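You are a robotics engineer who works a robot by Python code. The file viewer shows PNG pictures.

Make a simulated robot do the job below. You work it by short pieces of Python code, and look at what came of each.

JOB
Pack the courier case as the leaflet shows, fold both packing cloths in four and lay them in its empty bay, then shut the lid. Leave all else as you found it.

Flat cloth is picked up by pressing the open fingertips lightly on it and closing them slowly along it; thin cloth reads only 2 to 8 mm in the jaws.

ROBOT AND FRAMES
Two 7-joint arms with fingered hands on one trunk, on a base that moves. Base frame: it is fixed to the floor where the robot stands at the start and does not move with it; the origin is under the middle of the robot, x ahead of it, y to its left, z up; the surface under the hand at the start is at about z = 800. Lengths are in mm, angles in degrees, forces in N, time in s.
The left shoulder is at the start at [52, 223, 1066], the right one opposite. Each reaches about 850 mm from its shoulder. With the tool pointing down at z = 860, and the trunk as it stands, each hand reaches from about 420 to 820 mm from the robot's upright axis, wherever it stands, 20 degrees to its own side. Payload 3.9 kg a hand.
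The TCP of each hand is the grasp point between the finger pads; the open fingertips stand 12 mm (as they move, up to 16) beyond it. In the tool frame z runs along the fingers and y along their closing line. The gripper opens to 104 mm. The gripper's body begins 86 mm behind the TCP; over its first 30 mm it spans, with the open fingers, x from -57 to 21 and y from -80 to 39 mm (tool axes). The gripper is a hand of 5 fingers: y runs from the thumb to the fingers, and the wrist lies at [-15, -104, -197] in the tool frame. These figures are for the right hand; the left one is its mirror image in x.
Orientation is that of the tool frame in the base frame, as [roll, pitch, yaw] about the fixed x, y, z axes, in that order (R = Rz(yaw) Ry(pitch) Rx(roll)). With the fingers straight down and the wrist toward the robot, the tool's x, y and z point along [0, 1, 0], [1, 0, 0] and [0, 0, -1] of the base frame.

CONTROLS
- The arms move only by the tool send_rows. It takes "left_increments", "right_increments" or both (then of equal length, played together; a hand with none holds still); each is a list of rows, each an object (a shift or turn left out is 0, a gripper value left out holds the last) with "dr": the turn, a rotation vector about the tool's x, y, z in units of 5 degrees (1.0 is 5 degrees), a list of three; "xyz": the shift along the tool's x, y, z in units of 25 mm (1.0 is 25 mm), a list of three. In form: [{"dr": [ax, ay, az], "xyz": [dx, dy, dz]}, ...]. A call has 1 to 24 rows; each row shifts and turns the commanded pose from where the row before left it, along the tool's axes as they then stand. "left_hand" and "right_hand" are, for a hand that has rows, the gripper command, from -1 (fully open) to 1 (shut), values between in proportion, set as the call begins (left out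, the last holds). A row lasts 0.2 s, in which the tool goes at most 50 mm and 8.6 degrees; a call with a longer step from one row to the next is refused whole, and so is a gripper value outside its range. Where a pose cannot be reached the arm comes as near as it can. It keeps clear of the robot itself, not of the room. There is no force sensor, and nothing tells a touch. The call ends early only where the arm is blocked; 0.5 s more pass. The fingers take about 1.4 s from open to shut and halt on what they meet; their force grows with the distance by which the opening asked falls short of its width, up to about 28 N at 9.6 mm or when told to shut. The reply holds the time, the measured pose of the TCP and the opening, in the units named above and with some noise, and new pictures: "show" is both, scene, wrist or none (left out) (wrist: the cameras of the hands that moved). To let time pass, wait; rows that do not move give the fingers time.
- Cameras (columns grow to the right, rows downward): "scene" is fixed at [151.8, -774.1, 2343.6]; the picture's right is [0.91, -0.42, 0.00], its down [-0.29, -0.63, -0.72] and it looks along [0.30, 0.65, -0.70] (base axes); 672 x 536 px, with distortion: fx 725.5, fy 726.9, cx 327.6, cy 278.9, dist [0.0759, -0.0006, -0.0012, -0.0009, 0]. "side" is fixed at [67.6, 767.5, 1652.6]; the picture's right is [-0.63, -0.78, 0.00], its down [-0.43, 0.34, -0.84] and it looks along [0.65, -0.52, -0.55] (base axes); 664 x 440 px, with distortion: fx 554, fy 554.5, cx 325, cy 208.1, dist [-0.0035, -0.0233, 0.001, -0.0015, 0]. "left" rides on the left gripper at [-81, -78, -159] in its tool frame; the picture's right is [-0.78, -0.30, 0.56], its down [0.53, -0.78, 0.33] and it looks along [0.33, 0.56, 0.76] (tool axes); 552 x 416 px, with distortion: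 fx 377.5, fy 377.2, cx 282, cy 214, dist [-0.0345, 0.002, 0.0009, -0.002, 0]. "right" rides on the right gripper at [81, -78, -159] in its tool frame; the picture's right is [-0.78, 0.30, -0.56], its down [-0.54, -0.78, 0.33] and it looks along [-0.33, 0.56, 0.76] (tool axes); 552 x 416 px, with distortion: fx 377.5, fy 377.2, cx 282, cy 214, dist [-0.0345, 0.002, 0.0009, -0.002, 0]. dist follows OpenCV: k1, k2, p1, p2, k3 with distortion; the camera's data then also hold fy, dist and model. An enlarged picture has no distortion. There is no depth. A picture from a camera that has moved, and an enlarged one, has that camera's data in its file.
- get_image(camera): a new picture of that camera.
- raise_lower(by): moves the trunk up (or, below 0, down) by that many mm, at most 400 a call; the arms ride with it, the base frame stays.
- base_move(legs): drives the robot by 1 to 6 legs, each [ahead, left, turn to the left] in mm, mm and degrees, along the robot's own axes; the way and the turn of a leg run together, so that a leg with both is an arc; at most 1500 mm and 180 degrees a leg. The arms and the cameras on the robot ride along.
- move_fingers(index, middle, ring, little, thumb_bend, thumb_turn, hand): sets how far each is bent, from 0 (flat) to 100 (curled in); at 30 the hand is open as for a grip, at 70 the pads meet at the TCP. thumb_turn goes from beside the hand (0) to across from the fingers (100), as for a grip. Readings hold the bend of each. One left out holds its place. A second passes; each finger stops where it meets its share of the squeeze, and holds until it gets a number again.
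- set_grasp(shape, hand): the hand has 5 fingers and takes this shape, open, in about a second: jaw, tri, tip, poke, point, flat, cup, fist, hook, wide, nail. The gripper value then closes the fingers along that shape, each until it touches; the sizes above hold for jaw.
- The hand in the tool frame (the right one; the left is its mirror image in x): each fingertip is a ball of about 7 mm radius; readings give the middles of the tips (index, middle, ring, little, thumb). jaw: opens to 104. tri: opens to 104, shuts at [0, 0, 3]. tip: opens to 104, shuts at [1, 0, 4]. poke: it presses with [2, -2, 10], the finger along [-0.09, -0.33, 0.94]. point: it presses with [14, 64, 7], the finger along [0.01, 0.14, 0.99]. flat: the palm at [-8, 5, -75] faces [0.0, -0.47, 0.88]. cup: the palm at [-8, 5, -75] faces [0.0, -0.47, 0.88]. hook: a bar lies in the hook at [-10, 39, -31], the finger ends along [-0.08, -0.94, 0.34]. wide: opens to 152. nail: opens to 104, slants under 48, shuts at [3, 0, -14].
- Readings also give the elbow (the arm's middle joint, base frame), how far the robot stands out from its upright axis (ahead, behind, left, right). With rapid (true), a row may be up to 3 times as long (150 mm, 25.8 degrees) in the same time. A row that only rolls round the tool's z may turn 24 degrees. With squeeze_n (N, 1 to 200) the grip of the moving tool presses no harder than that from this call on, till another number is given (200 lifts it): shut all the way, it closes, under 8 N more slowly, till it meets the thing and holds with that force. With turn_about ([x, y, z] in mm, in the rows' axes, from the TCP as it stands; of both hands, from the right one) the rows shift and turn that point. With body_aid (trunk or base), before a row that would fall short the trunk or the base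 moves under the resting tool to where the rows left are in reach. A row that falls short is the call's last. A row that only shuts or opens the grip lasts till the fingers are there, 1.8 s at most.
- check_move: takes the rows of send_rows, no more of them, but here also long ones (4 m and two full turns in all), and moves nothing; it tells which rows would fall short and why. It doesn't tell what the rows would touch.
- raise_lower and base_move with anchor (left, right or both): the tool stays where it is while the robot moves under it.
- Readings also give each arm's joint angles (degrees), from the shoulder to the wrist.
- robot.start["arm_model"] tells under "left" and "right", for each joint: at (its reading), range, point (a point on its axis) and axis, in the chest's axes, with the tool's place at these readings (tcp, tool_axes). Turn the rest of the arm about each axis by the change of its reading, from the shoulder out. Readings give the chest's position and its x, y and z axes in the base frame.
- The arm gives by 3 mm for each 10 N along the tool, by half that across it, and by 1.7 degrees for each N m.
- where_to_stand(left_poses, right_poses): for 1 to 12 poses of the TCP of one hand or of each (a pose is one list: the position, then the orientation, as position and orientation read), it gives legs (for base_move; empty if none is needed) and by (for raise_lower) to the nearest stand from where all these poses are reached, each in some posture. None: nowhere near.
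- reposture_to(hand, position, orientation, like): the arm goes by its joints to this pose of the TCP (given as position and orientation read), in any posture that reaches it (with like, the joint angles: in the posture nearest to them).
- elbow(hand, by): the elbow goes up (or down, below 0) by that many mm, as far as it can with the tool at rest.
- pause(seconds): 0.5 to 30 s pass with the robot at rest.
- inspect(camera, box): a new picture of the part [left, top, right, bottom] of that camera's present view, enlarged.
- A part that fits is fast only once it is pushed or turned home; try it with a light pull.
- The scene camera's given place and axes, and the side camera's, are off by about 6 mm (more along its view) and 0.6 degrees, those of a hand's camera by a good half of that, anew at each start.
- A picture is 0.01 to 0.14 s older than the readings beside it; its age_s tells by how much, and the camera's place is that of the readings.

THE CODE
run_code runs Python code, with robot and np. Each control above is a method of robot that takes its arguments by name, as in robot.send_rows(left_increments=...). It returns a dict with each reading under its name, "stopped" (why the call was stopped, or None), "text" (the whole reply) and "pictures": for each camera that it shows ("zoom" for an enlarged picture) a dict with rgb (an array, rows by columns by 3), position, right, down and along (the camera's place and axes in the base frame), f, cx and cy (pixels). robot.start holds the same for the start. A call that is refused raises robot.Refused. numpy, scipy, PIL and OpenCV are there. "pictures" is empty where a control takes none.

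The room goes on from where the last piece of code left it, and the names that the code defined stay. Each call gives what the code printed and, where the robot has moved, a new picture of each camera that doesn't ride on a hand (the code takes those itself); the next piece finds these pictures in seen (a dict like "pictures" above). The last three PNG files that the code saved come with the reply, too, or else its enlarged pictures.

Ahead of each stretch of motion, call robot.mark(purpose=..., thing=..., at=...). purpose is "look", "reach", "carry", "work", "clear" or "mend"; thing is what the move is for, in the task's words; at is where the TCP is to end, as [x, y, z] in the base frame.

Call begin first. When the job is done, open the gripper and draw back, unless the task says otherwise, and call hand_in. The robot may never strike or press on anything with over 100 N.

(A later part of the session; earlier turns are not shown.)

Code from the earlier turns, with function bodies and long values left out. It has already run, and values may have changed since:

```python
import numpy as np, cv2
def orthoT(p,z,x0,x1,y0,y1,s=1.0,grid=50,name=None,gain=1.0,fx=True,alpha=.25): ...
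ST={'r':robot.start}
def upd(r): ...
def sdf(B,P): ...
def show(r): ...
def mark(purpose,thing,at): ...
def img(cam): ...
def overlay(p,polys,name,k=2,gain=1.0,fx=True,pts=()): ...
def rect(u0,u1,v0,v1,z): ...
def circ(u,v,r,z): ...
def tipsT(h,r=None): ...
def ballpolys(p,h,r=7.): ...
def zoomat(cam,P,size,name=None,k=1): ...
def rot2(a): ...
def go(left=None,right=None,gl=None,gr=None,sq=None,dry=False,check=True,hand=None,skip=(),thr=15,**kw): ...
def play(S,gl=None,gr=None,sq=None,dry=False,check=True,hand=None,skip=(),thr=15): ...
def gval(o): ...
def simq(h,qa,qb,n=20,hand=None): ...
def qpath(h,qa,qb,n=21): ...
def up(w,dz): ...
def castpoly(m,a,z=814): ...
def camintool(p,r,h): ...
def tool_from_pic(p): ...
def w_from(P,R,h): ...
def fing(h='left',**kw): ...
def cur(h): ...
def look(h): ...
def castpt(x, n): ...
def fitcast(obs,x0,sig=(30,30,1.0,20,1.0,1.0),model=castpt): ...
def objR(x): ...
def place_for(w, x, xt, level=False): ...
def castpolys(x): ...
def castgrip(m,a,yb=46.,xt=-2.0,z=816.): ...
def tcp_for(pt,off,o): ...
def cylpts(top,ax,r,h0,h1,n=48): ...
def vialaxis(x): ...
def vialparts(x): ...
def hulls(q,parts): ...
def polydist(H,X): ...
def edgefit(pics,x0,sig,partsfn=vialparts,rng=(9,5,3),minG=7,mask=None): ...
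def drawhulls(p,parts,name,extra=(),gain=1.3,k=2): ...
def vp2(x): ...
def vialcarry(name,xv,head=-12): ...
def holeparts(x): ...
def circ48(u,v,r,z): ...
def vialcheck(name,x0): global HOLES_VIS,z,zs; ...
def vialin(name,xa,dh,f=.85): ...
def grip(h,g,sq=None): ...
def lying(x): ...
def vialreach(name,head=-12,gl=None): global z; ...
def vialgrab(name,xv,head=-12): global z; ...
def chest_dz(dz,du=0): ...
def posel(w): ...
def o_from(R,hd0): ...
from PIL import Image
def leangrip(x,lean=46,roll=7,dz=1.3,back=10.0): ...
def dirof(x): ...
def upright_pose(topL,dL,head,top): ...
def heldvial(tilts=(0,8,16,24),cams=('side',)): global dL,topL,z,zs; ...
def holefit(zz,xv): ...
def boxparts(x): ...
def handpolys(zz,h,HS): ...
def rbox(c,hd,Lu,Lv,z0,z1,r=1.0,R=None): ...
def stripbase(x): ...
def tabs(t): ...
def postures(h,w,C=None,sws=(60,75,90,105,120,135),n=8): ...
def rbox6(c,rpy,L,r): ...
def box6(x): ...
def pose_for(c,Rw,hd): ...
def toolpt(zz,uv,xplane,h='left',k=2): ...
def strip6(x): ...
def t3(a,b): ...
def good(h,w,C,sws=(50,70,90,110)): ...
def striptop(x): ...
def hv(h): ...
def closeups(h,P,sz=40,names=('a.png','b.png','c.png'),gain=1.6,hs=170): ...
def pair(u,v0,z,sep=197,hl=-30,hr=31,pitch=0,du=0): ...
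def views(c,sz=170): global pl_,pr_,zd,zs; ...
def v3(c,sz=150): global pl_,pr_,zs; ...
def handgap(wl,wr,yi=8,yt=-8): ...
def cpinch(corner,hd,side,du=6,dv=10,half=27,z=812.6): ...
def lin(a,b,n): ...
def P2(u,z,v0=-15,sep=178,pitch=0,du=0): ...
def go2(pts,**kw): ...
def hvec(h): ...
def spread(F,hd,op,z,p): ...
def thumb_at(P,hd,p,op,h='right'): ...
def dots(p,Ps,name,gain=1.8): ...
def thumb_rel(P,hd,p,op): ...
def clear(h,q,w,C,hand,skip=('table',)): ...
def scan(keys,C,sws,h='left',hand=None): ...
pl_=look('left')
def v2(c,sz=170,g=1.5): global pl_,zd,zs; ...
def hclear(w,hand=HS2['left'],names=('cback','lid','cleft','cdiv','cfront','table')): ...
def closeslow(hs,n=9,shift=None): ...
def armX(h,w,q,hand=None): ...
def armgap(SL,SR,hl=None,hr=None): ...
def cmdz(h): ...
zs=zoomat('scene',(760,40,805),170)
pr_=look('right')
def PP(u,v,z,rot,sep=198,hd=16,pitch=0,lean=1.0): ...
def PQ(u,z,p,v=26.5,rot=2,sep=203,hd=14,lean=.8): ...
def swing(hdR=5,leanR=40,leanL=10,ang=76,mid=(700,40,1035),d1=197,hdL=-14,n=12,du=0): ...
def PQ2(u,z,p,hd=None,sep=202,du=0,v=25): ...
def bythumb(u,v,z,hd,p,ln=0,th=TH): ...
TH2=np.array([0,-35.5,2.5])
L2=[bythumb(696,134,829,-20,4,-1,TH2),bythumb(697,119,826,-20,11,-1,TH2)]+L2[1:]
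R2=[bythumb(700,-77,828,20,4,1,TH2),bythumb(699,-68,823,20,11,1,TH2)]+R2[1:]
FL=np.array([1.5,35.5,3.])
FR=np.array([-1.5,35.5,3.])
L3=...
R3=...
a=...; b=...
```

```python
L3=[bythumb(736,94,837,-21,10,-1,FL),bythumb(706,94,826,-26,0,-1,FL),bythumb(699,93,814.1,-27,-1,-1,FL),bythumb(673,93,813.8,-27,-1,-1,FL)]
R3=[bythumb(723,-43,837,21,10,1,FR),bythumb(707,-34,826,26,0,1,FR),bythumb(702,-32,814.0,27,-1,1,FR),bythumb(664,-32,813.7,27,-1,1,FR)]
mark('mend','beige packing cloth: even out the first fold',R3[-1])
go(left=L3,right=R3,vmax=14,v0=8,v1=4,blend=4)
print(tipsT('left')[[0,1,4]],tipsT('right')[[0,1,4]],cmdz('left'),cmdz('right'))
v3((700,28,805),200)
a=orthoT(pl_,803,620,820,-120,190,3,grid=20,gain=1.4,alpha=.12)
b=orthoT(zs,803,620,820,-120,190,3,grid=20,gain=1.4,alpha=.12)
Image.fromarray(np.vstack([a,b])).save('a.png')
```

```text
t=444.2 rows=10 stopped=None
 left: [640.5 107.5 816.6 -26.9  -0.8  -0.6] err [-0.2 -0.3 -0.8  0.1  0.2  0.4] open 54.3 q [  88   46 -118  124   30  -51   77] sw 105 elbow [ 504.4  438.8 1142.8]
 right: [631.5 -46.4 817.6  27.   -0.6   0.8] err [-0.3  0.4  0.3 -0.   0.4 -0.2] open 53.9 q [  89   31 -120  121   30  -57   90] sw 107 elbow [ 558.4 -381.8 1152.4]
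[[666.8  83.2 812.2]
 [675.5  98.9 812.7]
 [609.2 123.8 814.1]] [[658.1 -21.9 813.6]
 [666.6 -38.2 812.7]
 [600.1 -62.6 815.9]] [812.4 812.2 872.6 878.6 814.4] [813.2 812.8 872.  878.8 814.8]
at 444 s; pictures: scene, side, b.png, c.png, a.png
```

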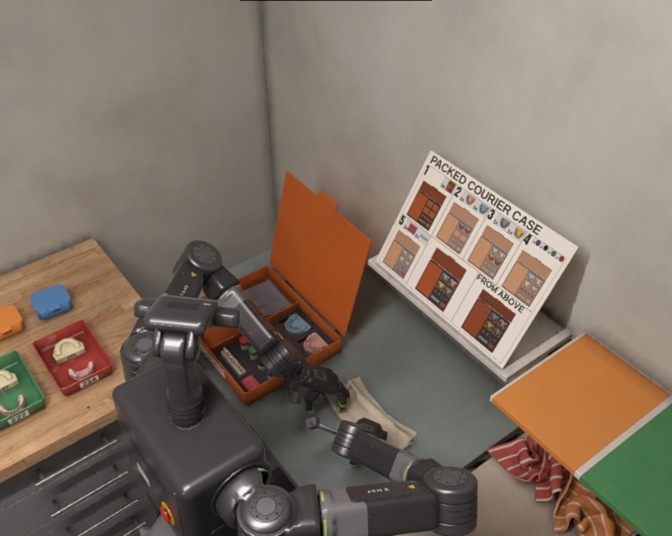

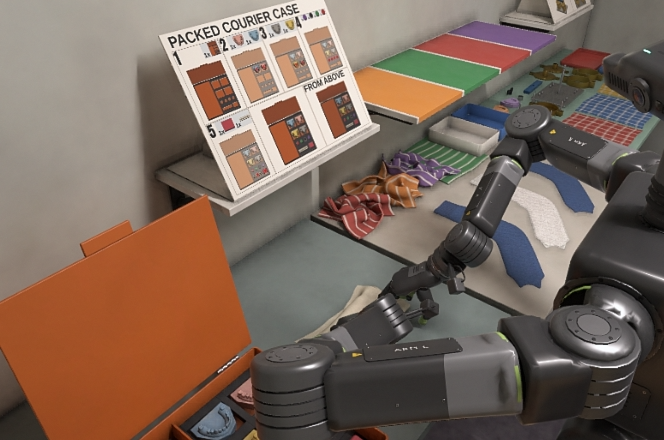

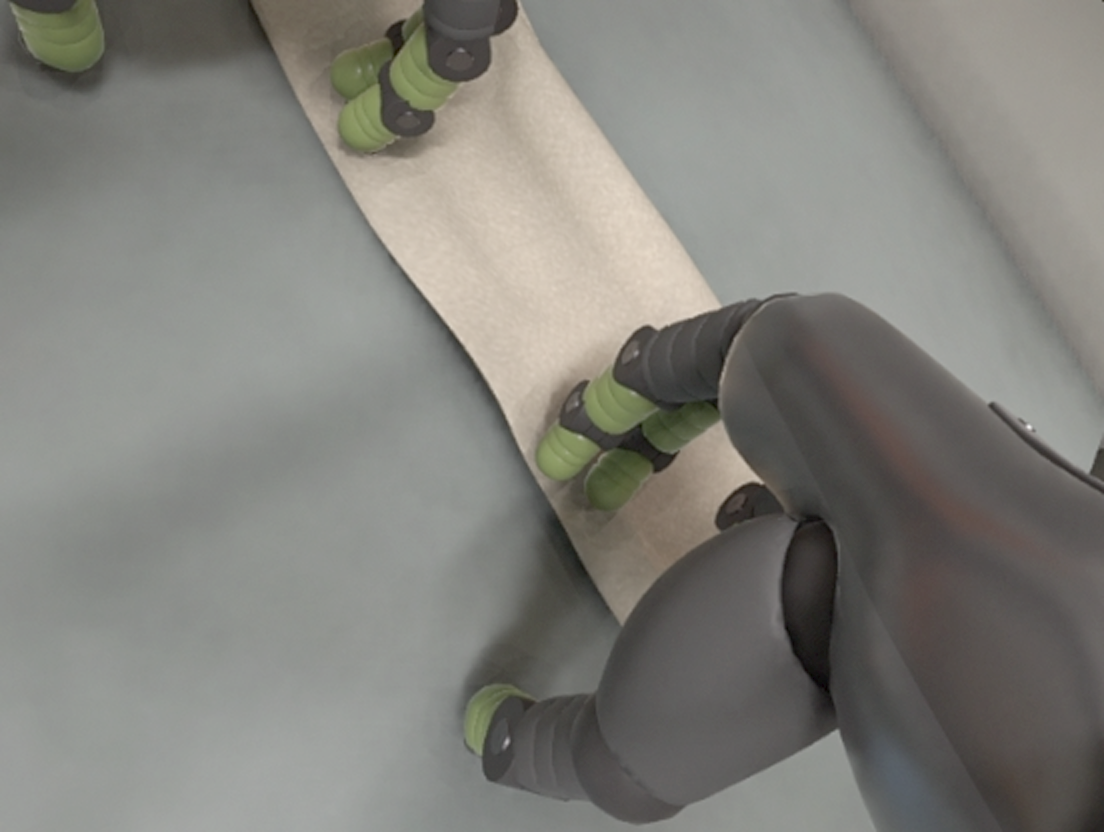

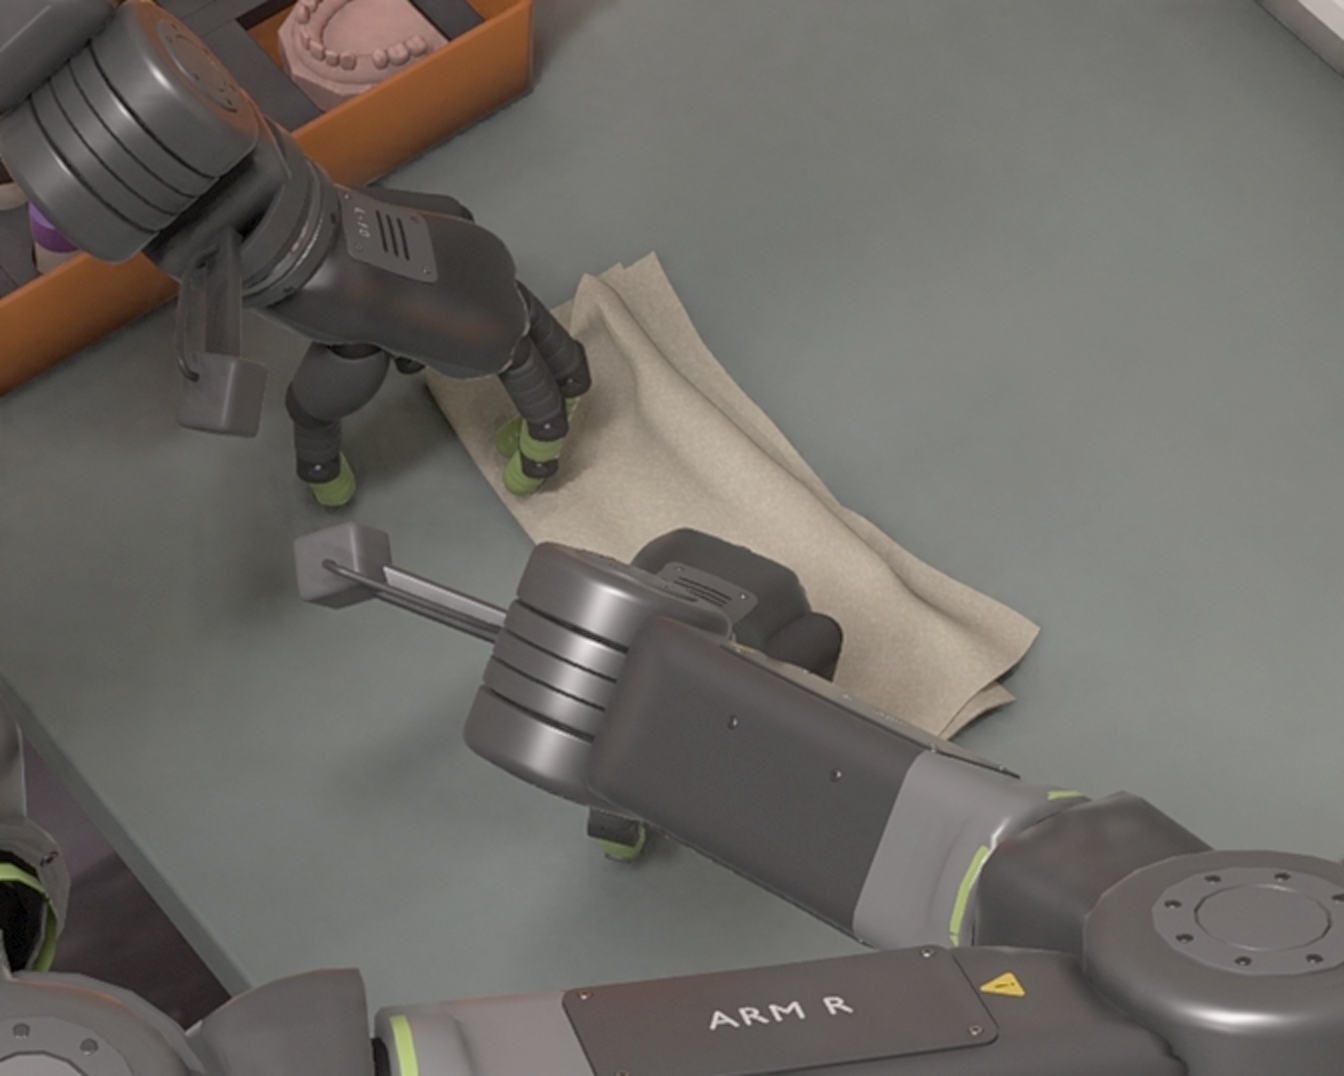

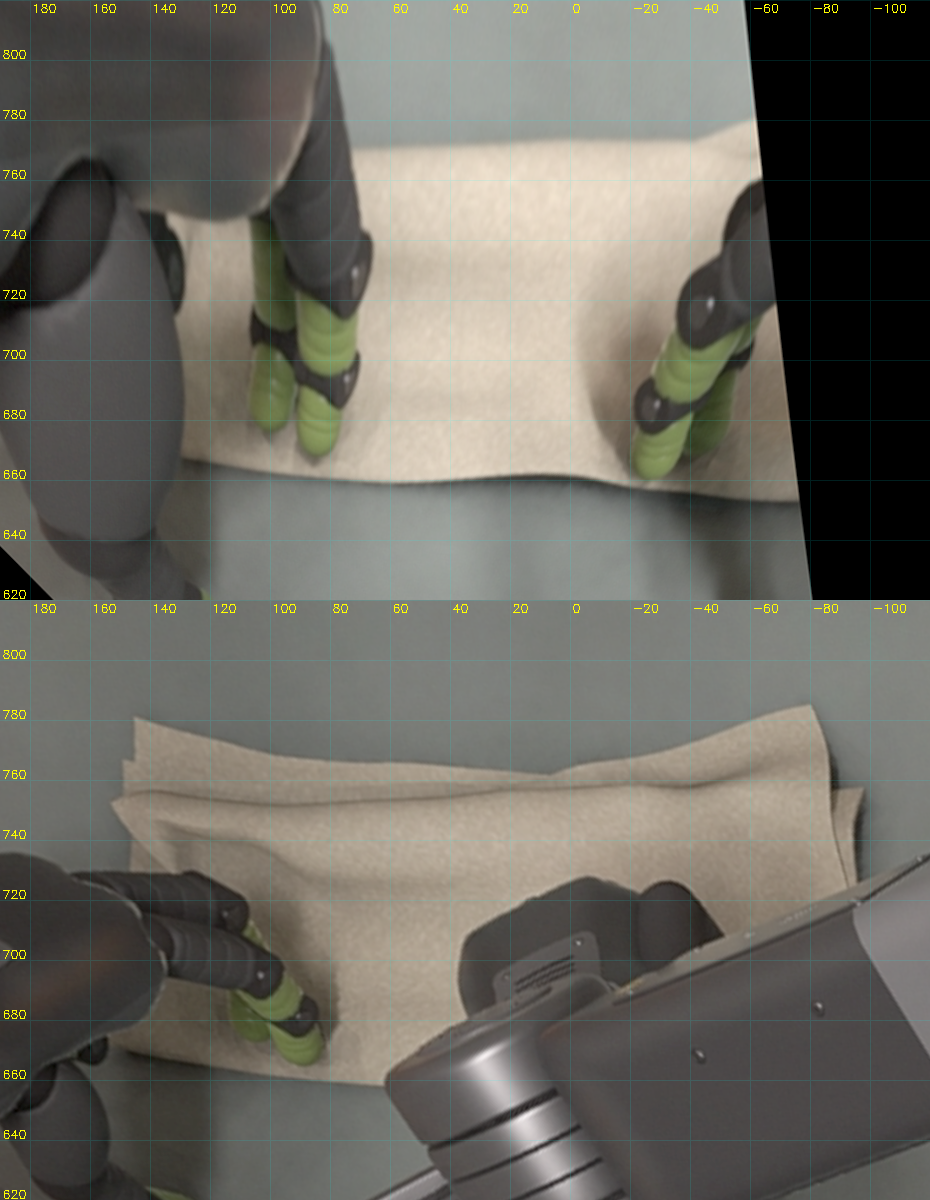

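```python
z1=zoomat('scene',(755,90,805),85); z2=zoomat('scene',(755,-30,805),85)
a=orthoT(z1,803,700,800,20,170,7,grid=10,gain=1.2,alpha=.10)
b=orthoT(z2,803,700,800,-110,40,7,grid=10,gain=1.2,alpha=.10)
Image.fromarray(a).save('a.png'); Image.fromarray(b).save('b.png')
zd=zoomat('side',(740,-20,808),140); drawhulls(zd,[],'c.png',gain=1.3)
```

```text
at 444 s; pictures: a.png, b.png, c.png
```

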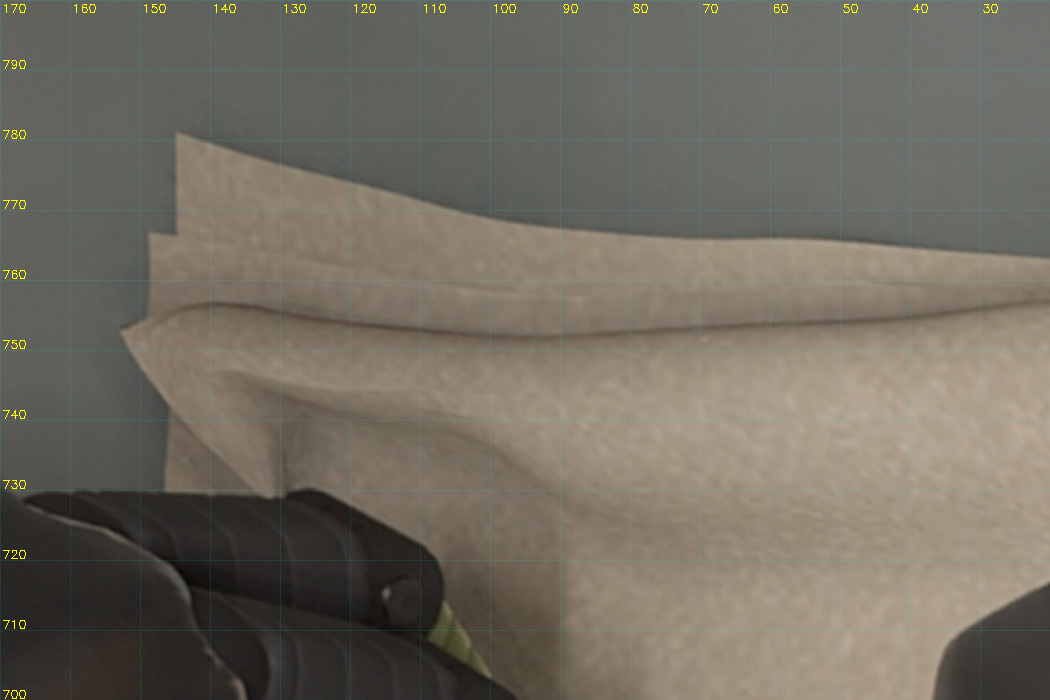

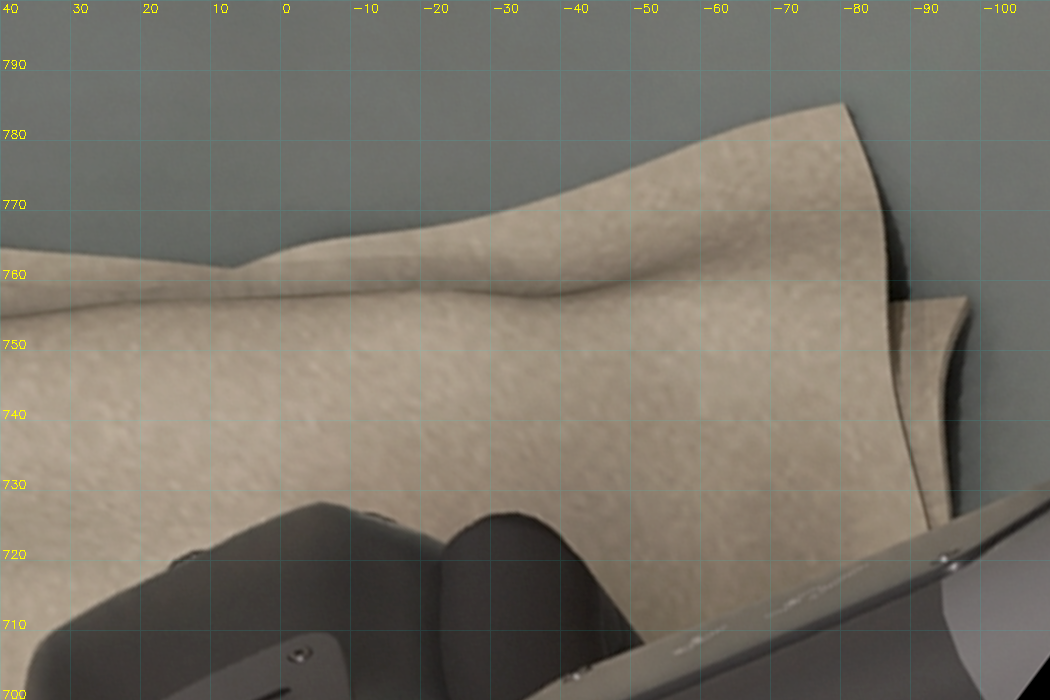

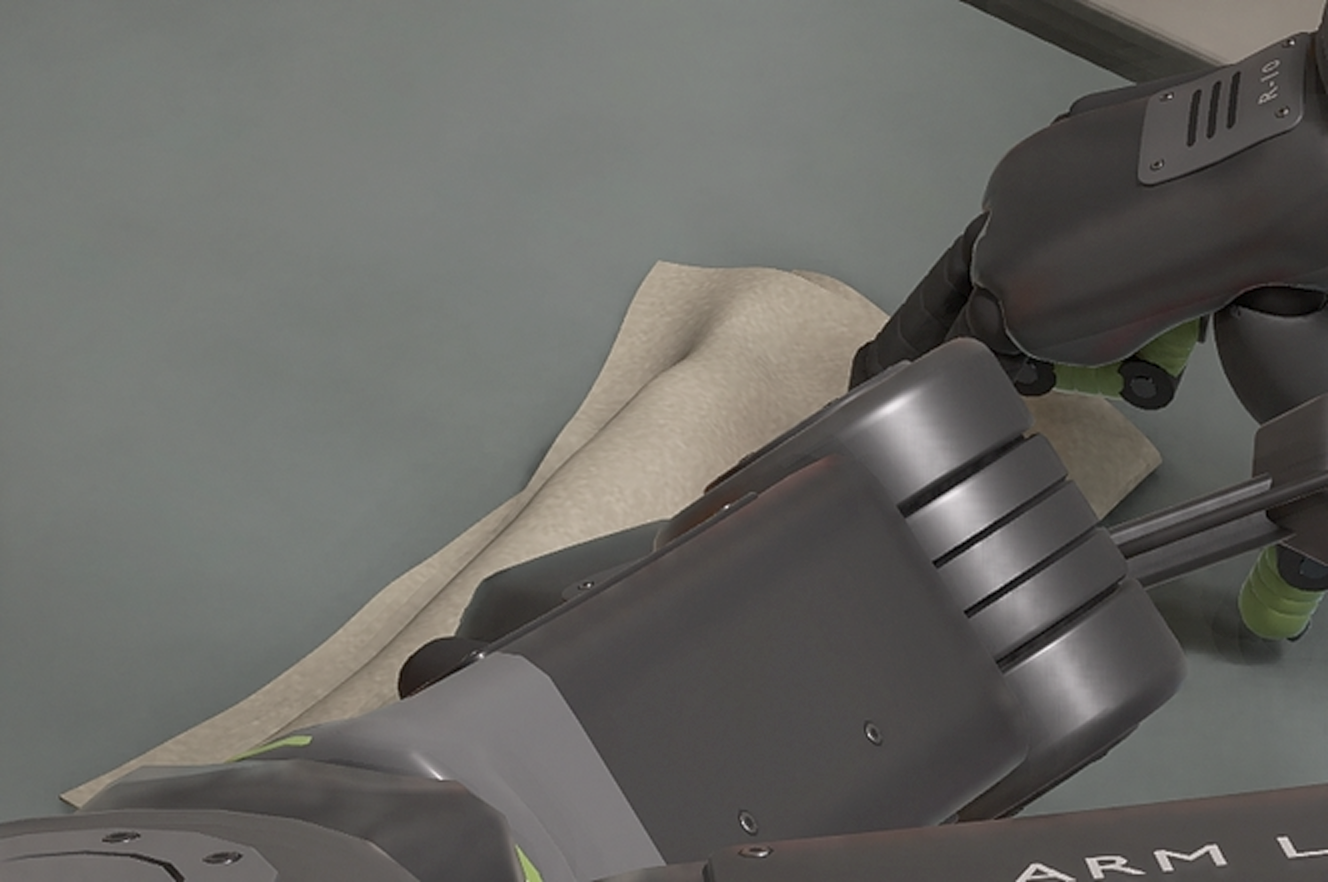

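```python
FL=np.array([1.,22,3.5]); FR=np.array([-1.,22,3.5])
wl,wr=cur('left'),cur('right')
L4=[wl+[0,0,18,0,0,0],bythumb(690,102,840,-24,1,-1,FL),bythumb(752,113,840,-20,1.5,-1,FL),bythumb(760,114,826,-20,1.5,-1,FL),bythumb(760,114,815,-20,1.5,-1,FL),bythumb(754,114,813.5,-20,1.5,-1,FL)]
R4=[wr+[0,0,18,0,0,0],bythumb(685,-38,840,24,1,1,FR),bythumb(754,-45,840,20,1.5,1,FR),bythumb(765,-45,826,20,1.5,1,FR),bythumb(765,-45,815,20,1.5,1,FR),bythumb(753,-45,813.5,20,1.5,1,FR)]
print([handgap(a,b,22,-20)[0] for a,b in zip(L4,R4)])
mark('mend','beige packing cloth: smooth the ridge into the first fold',L4[-1])
go(left=L4,right=R4,gl=gval(30),gr=gval(30),vmax=24,v0=10,v1=4,acc=4,blend=6)
print(tipsT('left')[[0,1,4]],tipsT('right')[[0,1,4]],cmdz('left'),cmdz('right'))
v3((730,28,805),200)
```

```text
[25.8, 23.1, 23.1, 24.3, 24.3, 24.1]
t=446.5 rows=10 stopped=None
 left: [732.8 121.2 817.2 -20.3   1.5  -1.2] err [-0.1  0.5  0.8 -0.3  0.  -0.2] open 30.3 q [  88   42 -115  107   37  -44   74] sw 106 elbow [ 518.2  423.9 1144.3]
 right: [732.9 -51.7 816.9  20.    1.5   1.1] err [ 0.9 -0.   0.5 -0.   0.   0.1] open 30.7 q [  90   28 -118  104   37  -49   85] sw 109 elbow [ 563.6 -368.5 1154.2]
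[[750.3 105.3 814.3]
 [755.8 121.6 814.4]
 [711.5 128.9 813.3]] [[750.8 -35.4 813.5]
 [756.8 -52.6 813. ]
 [712.6 -59.3 814.8]] [813.2 813.8 870.8 877.6 813. ] [813.6 813.2 871.2 877.8 814.4]
at 447 s; pictures: scene, side, a.png, b.png, c.png
```

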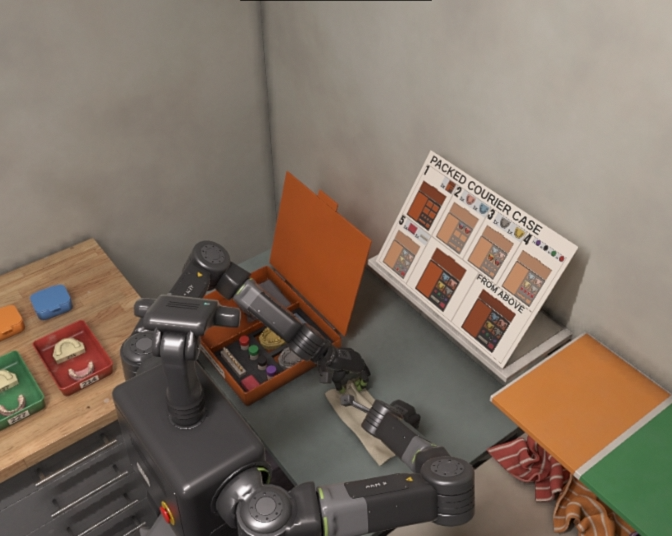

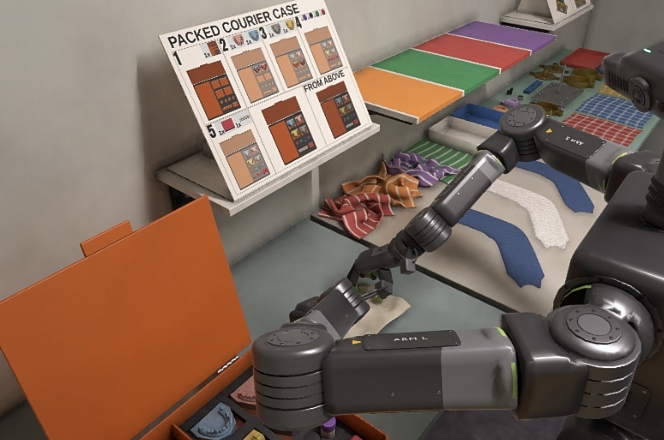

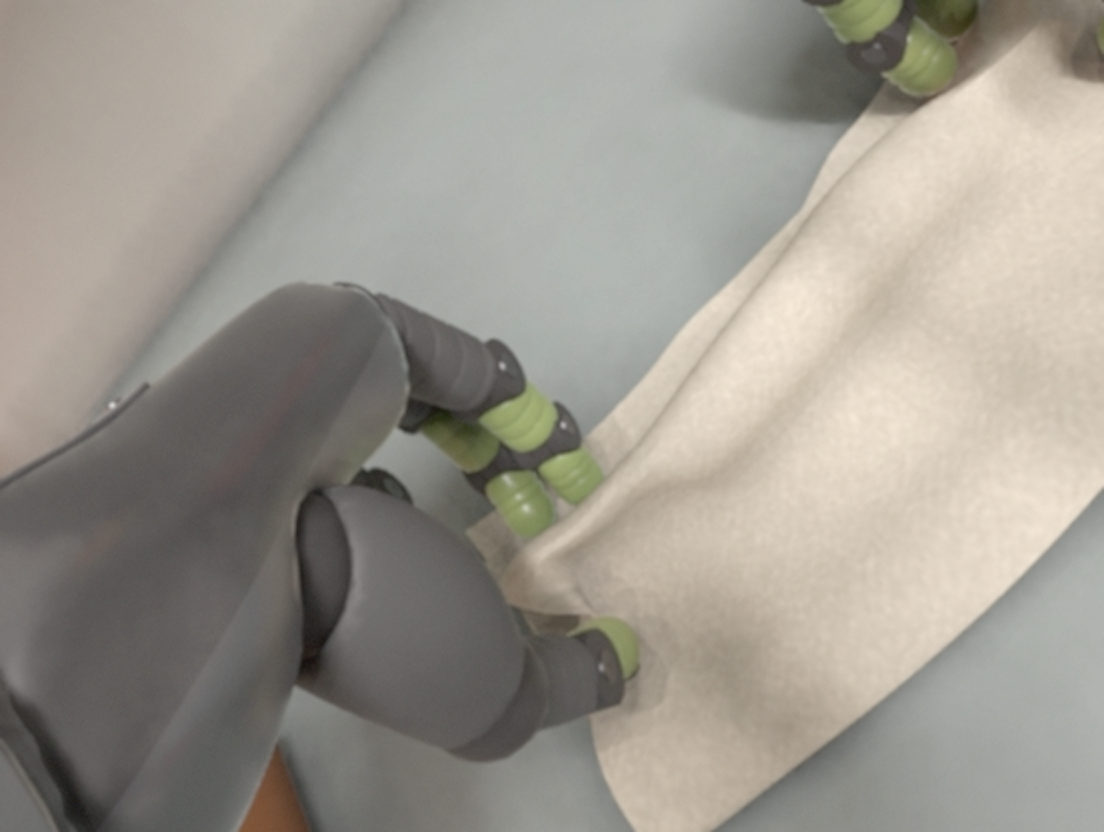

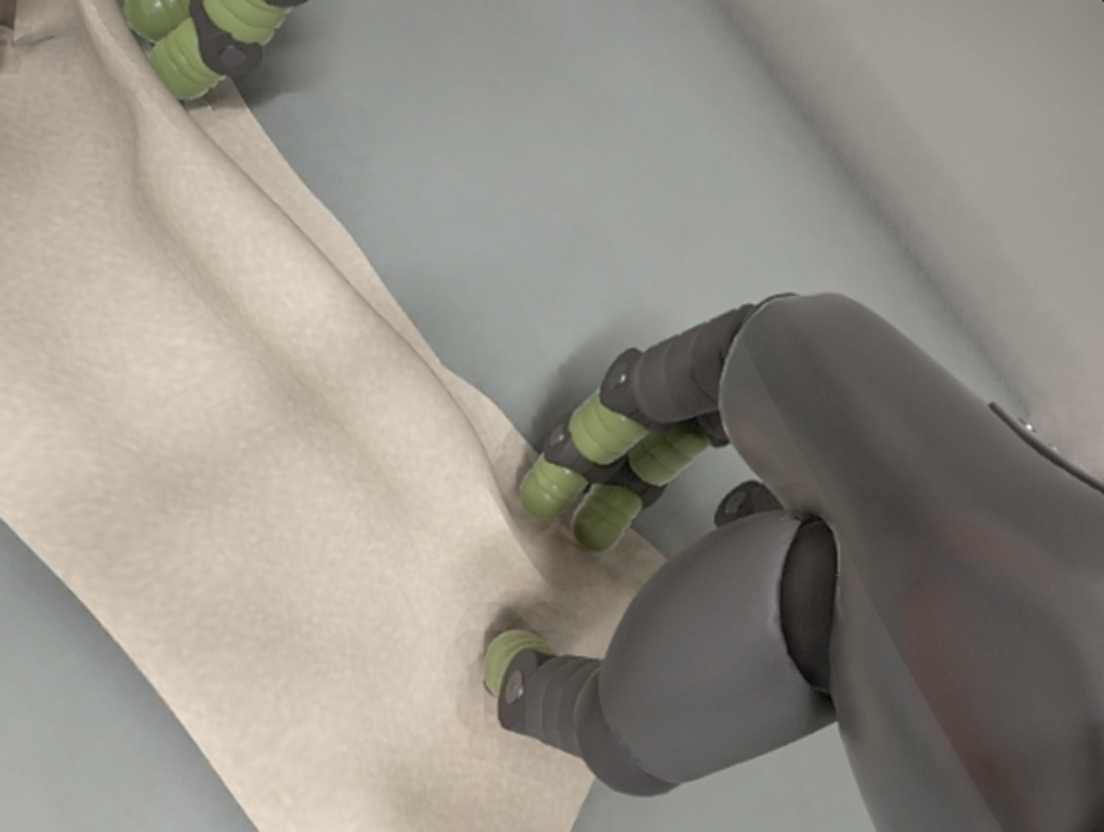

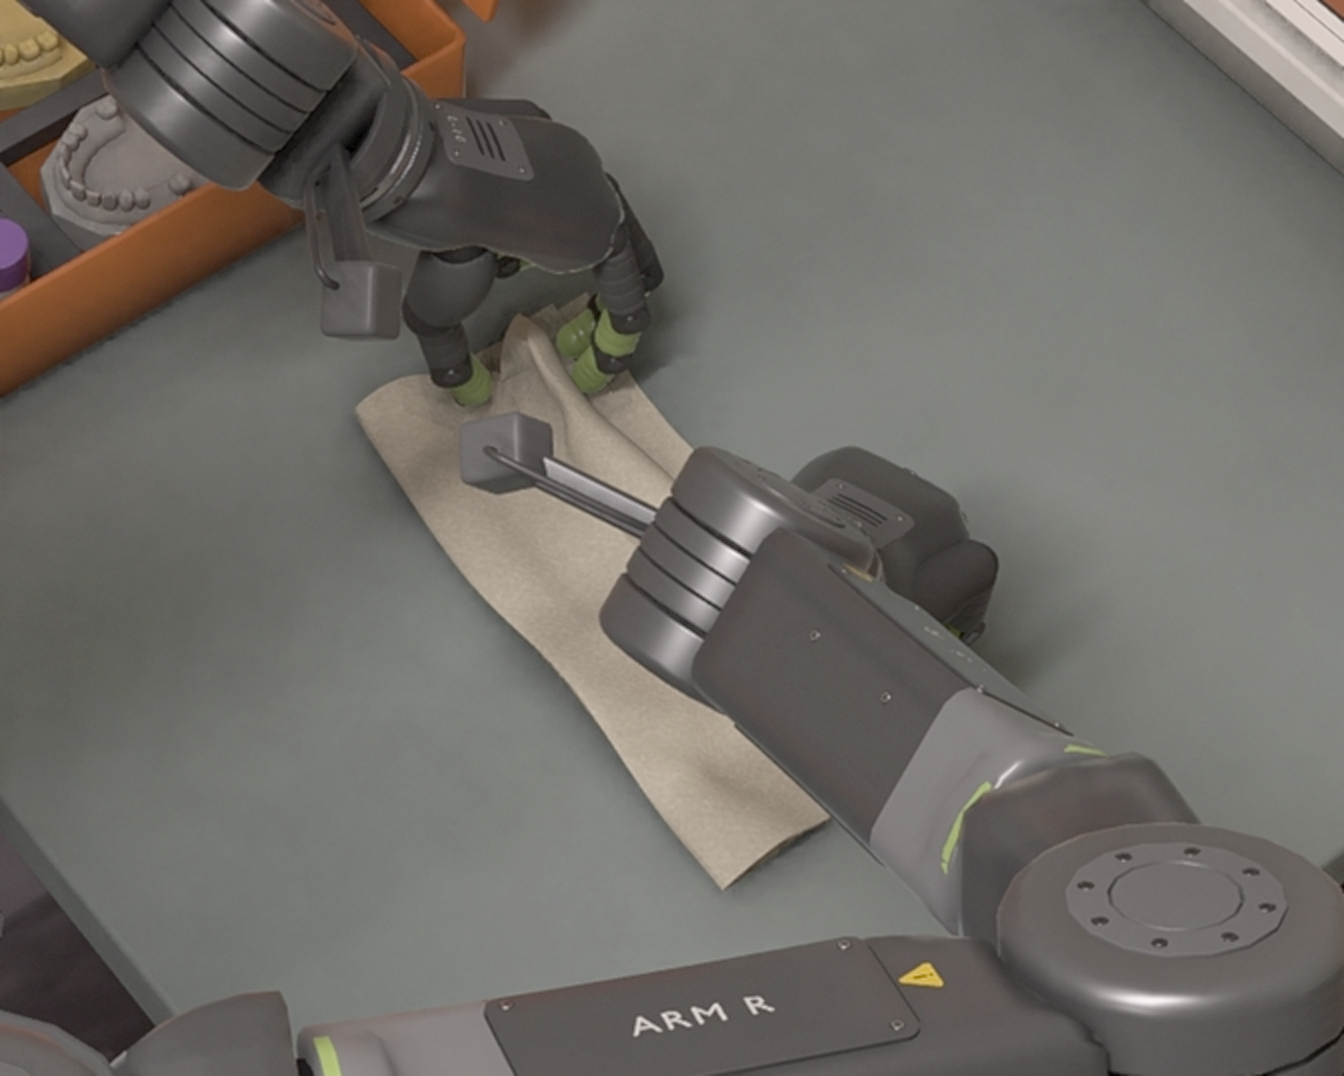

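```python
a=orthoT(pl_,803,620,800,-120,190,3,grid=20,gain=1.4,alpha=.12)
b=orthoT(pr_,803,620,800,-120,190,3,grid=20,gain=1.4,alpha=.12)
Image.fromarray(np.vstack([a,b])).save('a.png')
orthoT(zs,803,620,800,-120,190,3.6,grid=20,gain=1.4,alpha=.12,name='b.png');
```

```text
at 447 s; pictures: a.png, b.png
```

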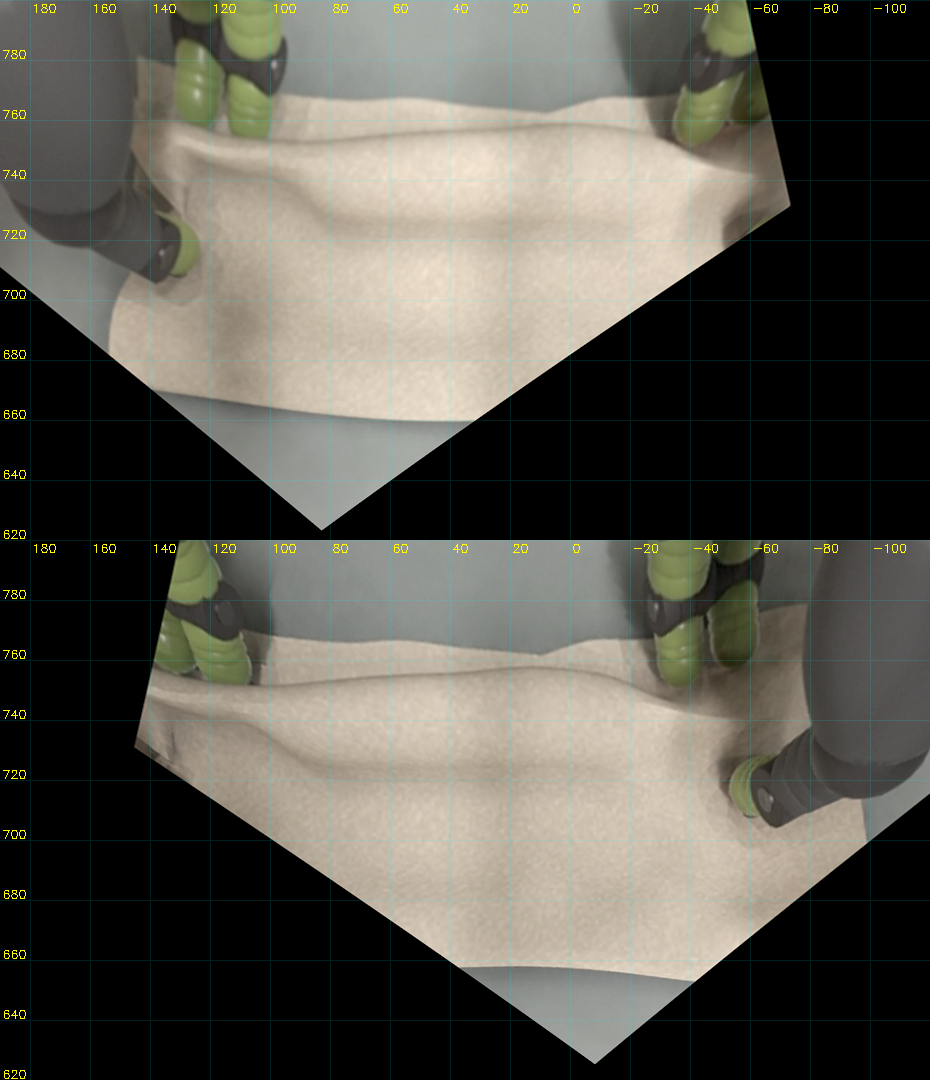

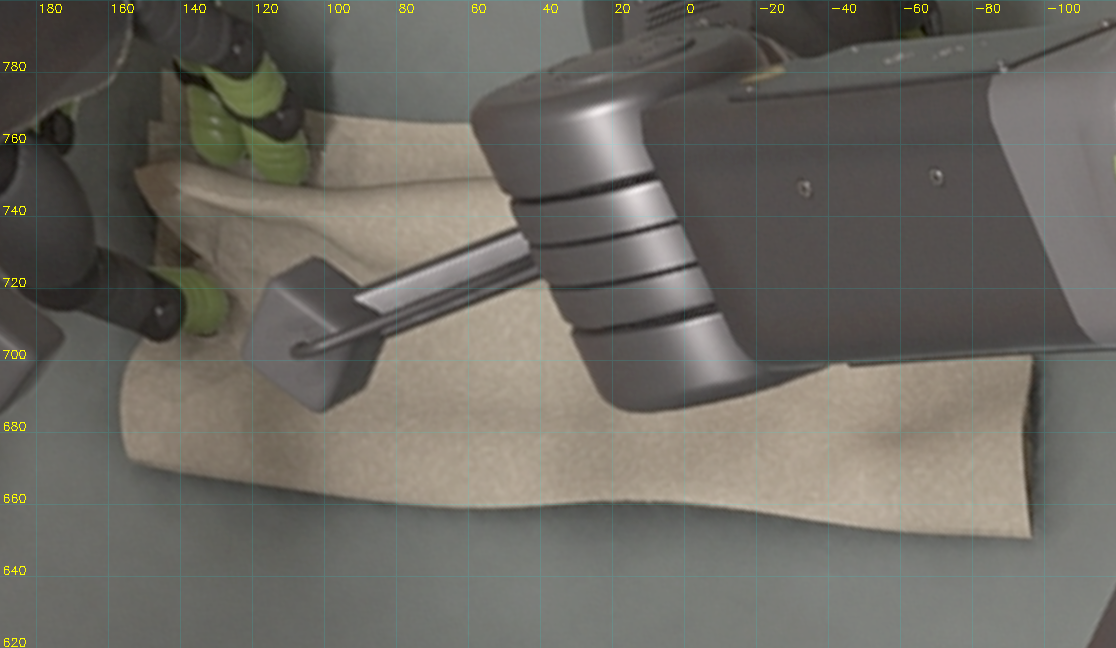

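```python
cl,cr=cmdz('left'),cmdz('right'); print(cl,cr,cur('left'),cur('right'))
dl=cl[[0,1,4]].mean()-808.2; dr=cr[[0,1,4]].mean()-808.2
mark('mend','beige packing cloth: smooth the ridge into the first fold',cur('left')+[-12,4,-dl,0,0,0])
r=robot.send_rows(left_increments=[{'xyz':[0,0,dl/2/25]}]*2,right_increments=[{'xyz':[0,0,dr/2/25]}]*2); upd(r)
print(r['stopped'],tipsT('left')[[0,1,4]],tipsT('right')[[0,1,4]],cmdz('left'),cmdz('right'))
rows=[{'xyz':[0,-5/25,0.13/25]}]*3+[{}]
r=robot.send_rows(left_increments=rows,right_increments=rows,left_hand=gval(66),right_hand=gval(68)); upd(r)
print(r['stopped'],r['left_opening'],r['right_opening'],tipsT('left')[[0,1,4]],tipsT('right')[[0,1,4]],cmdz('left'),cmdz('right'))
v3((710,28,805),200)
a=orthoT(pl_,803,620,810,-120,190,3,grid=20,gain=1.4,alpha=.12)
b=orthoT(pr_,803,620,810,-120,190,3,grid=20,gain=1.4,alpha=.12)
Image.fromarray(np.vstack([a,b])).save('a.png')
```

```text
[813.2 813.8 870.8 877.6 813. ] [813.6 813.2 871.2 877.8 814.4] [733.2 120.6 816.8 -20.3   1.5  -1.3] [732.7 -51.6 816.9  20.    1.4   1. ]
None [[749.2 105.2 811.8]
 [754.8 121.5 811.9]
 [710.5 128.8 810.8]] [[749.9 -35.8 810.4]
 [755.9 -53.  810. ]
 [711.6 -59.  810.8]] [808.  808.6 865.6 872.4 807.8] [808.  807.6 865.6 872.2 807.8]
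None 70.7 72.9 [[751.8 102.7 809. ]
 [756.7 119.2 809.1]
 [670.1 141.1 809.1]] [[755.1 -34.5 809.6]
 [761.3 -51.  809.2]
 [671.5 -72.5 811.4]] [807.8 807.4 865.  871.8 806.8] [807.8 807.4 864.8 871.6 807.6]
at 449 s; pictures: scene, side, b.png, c.png, a.png
```

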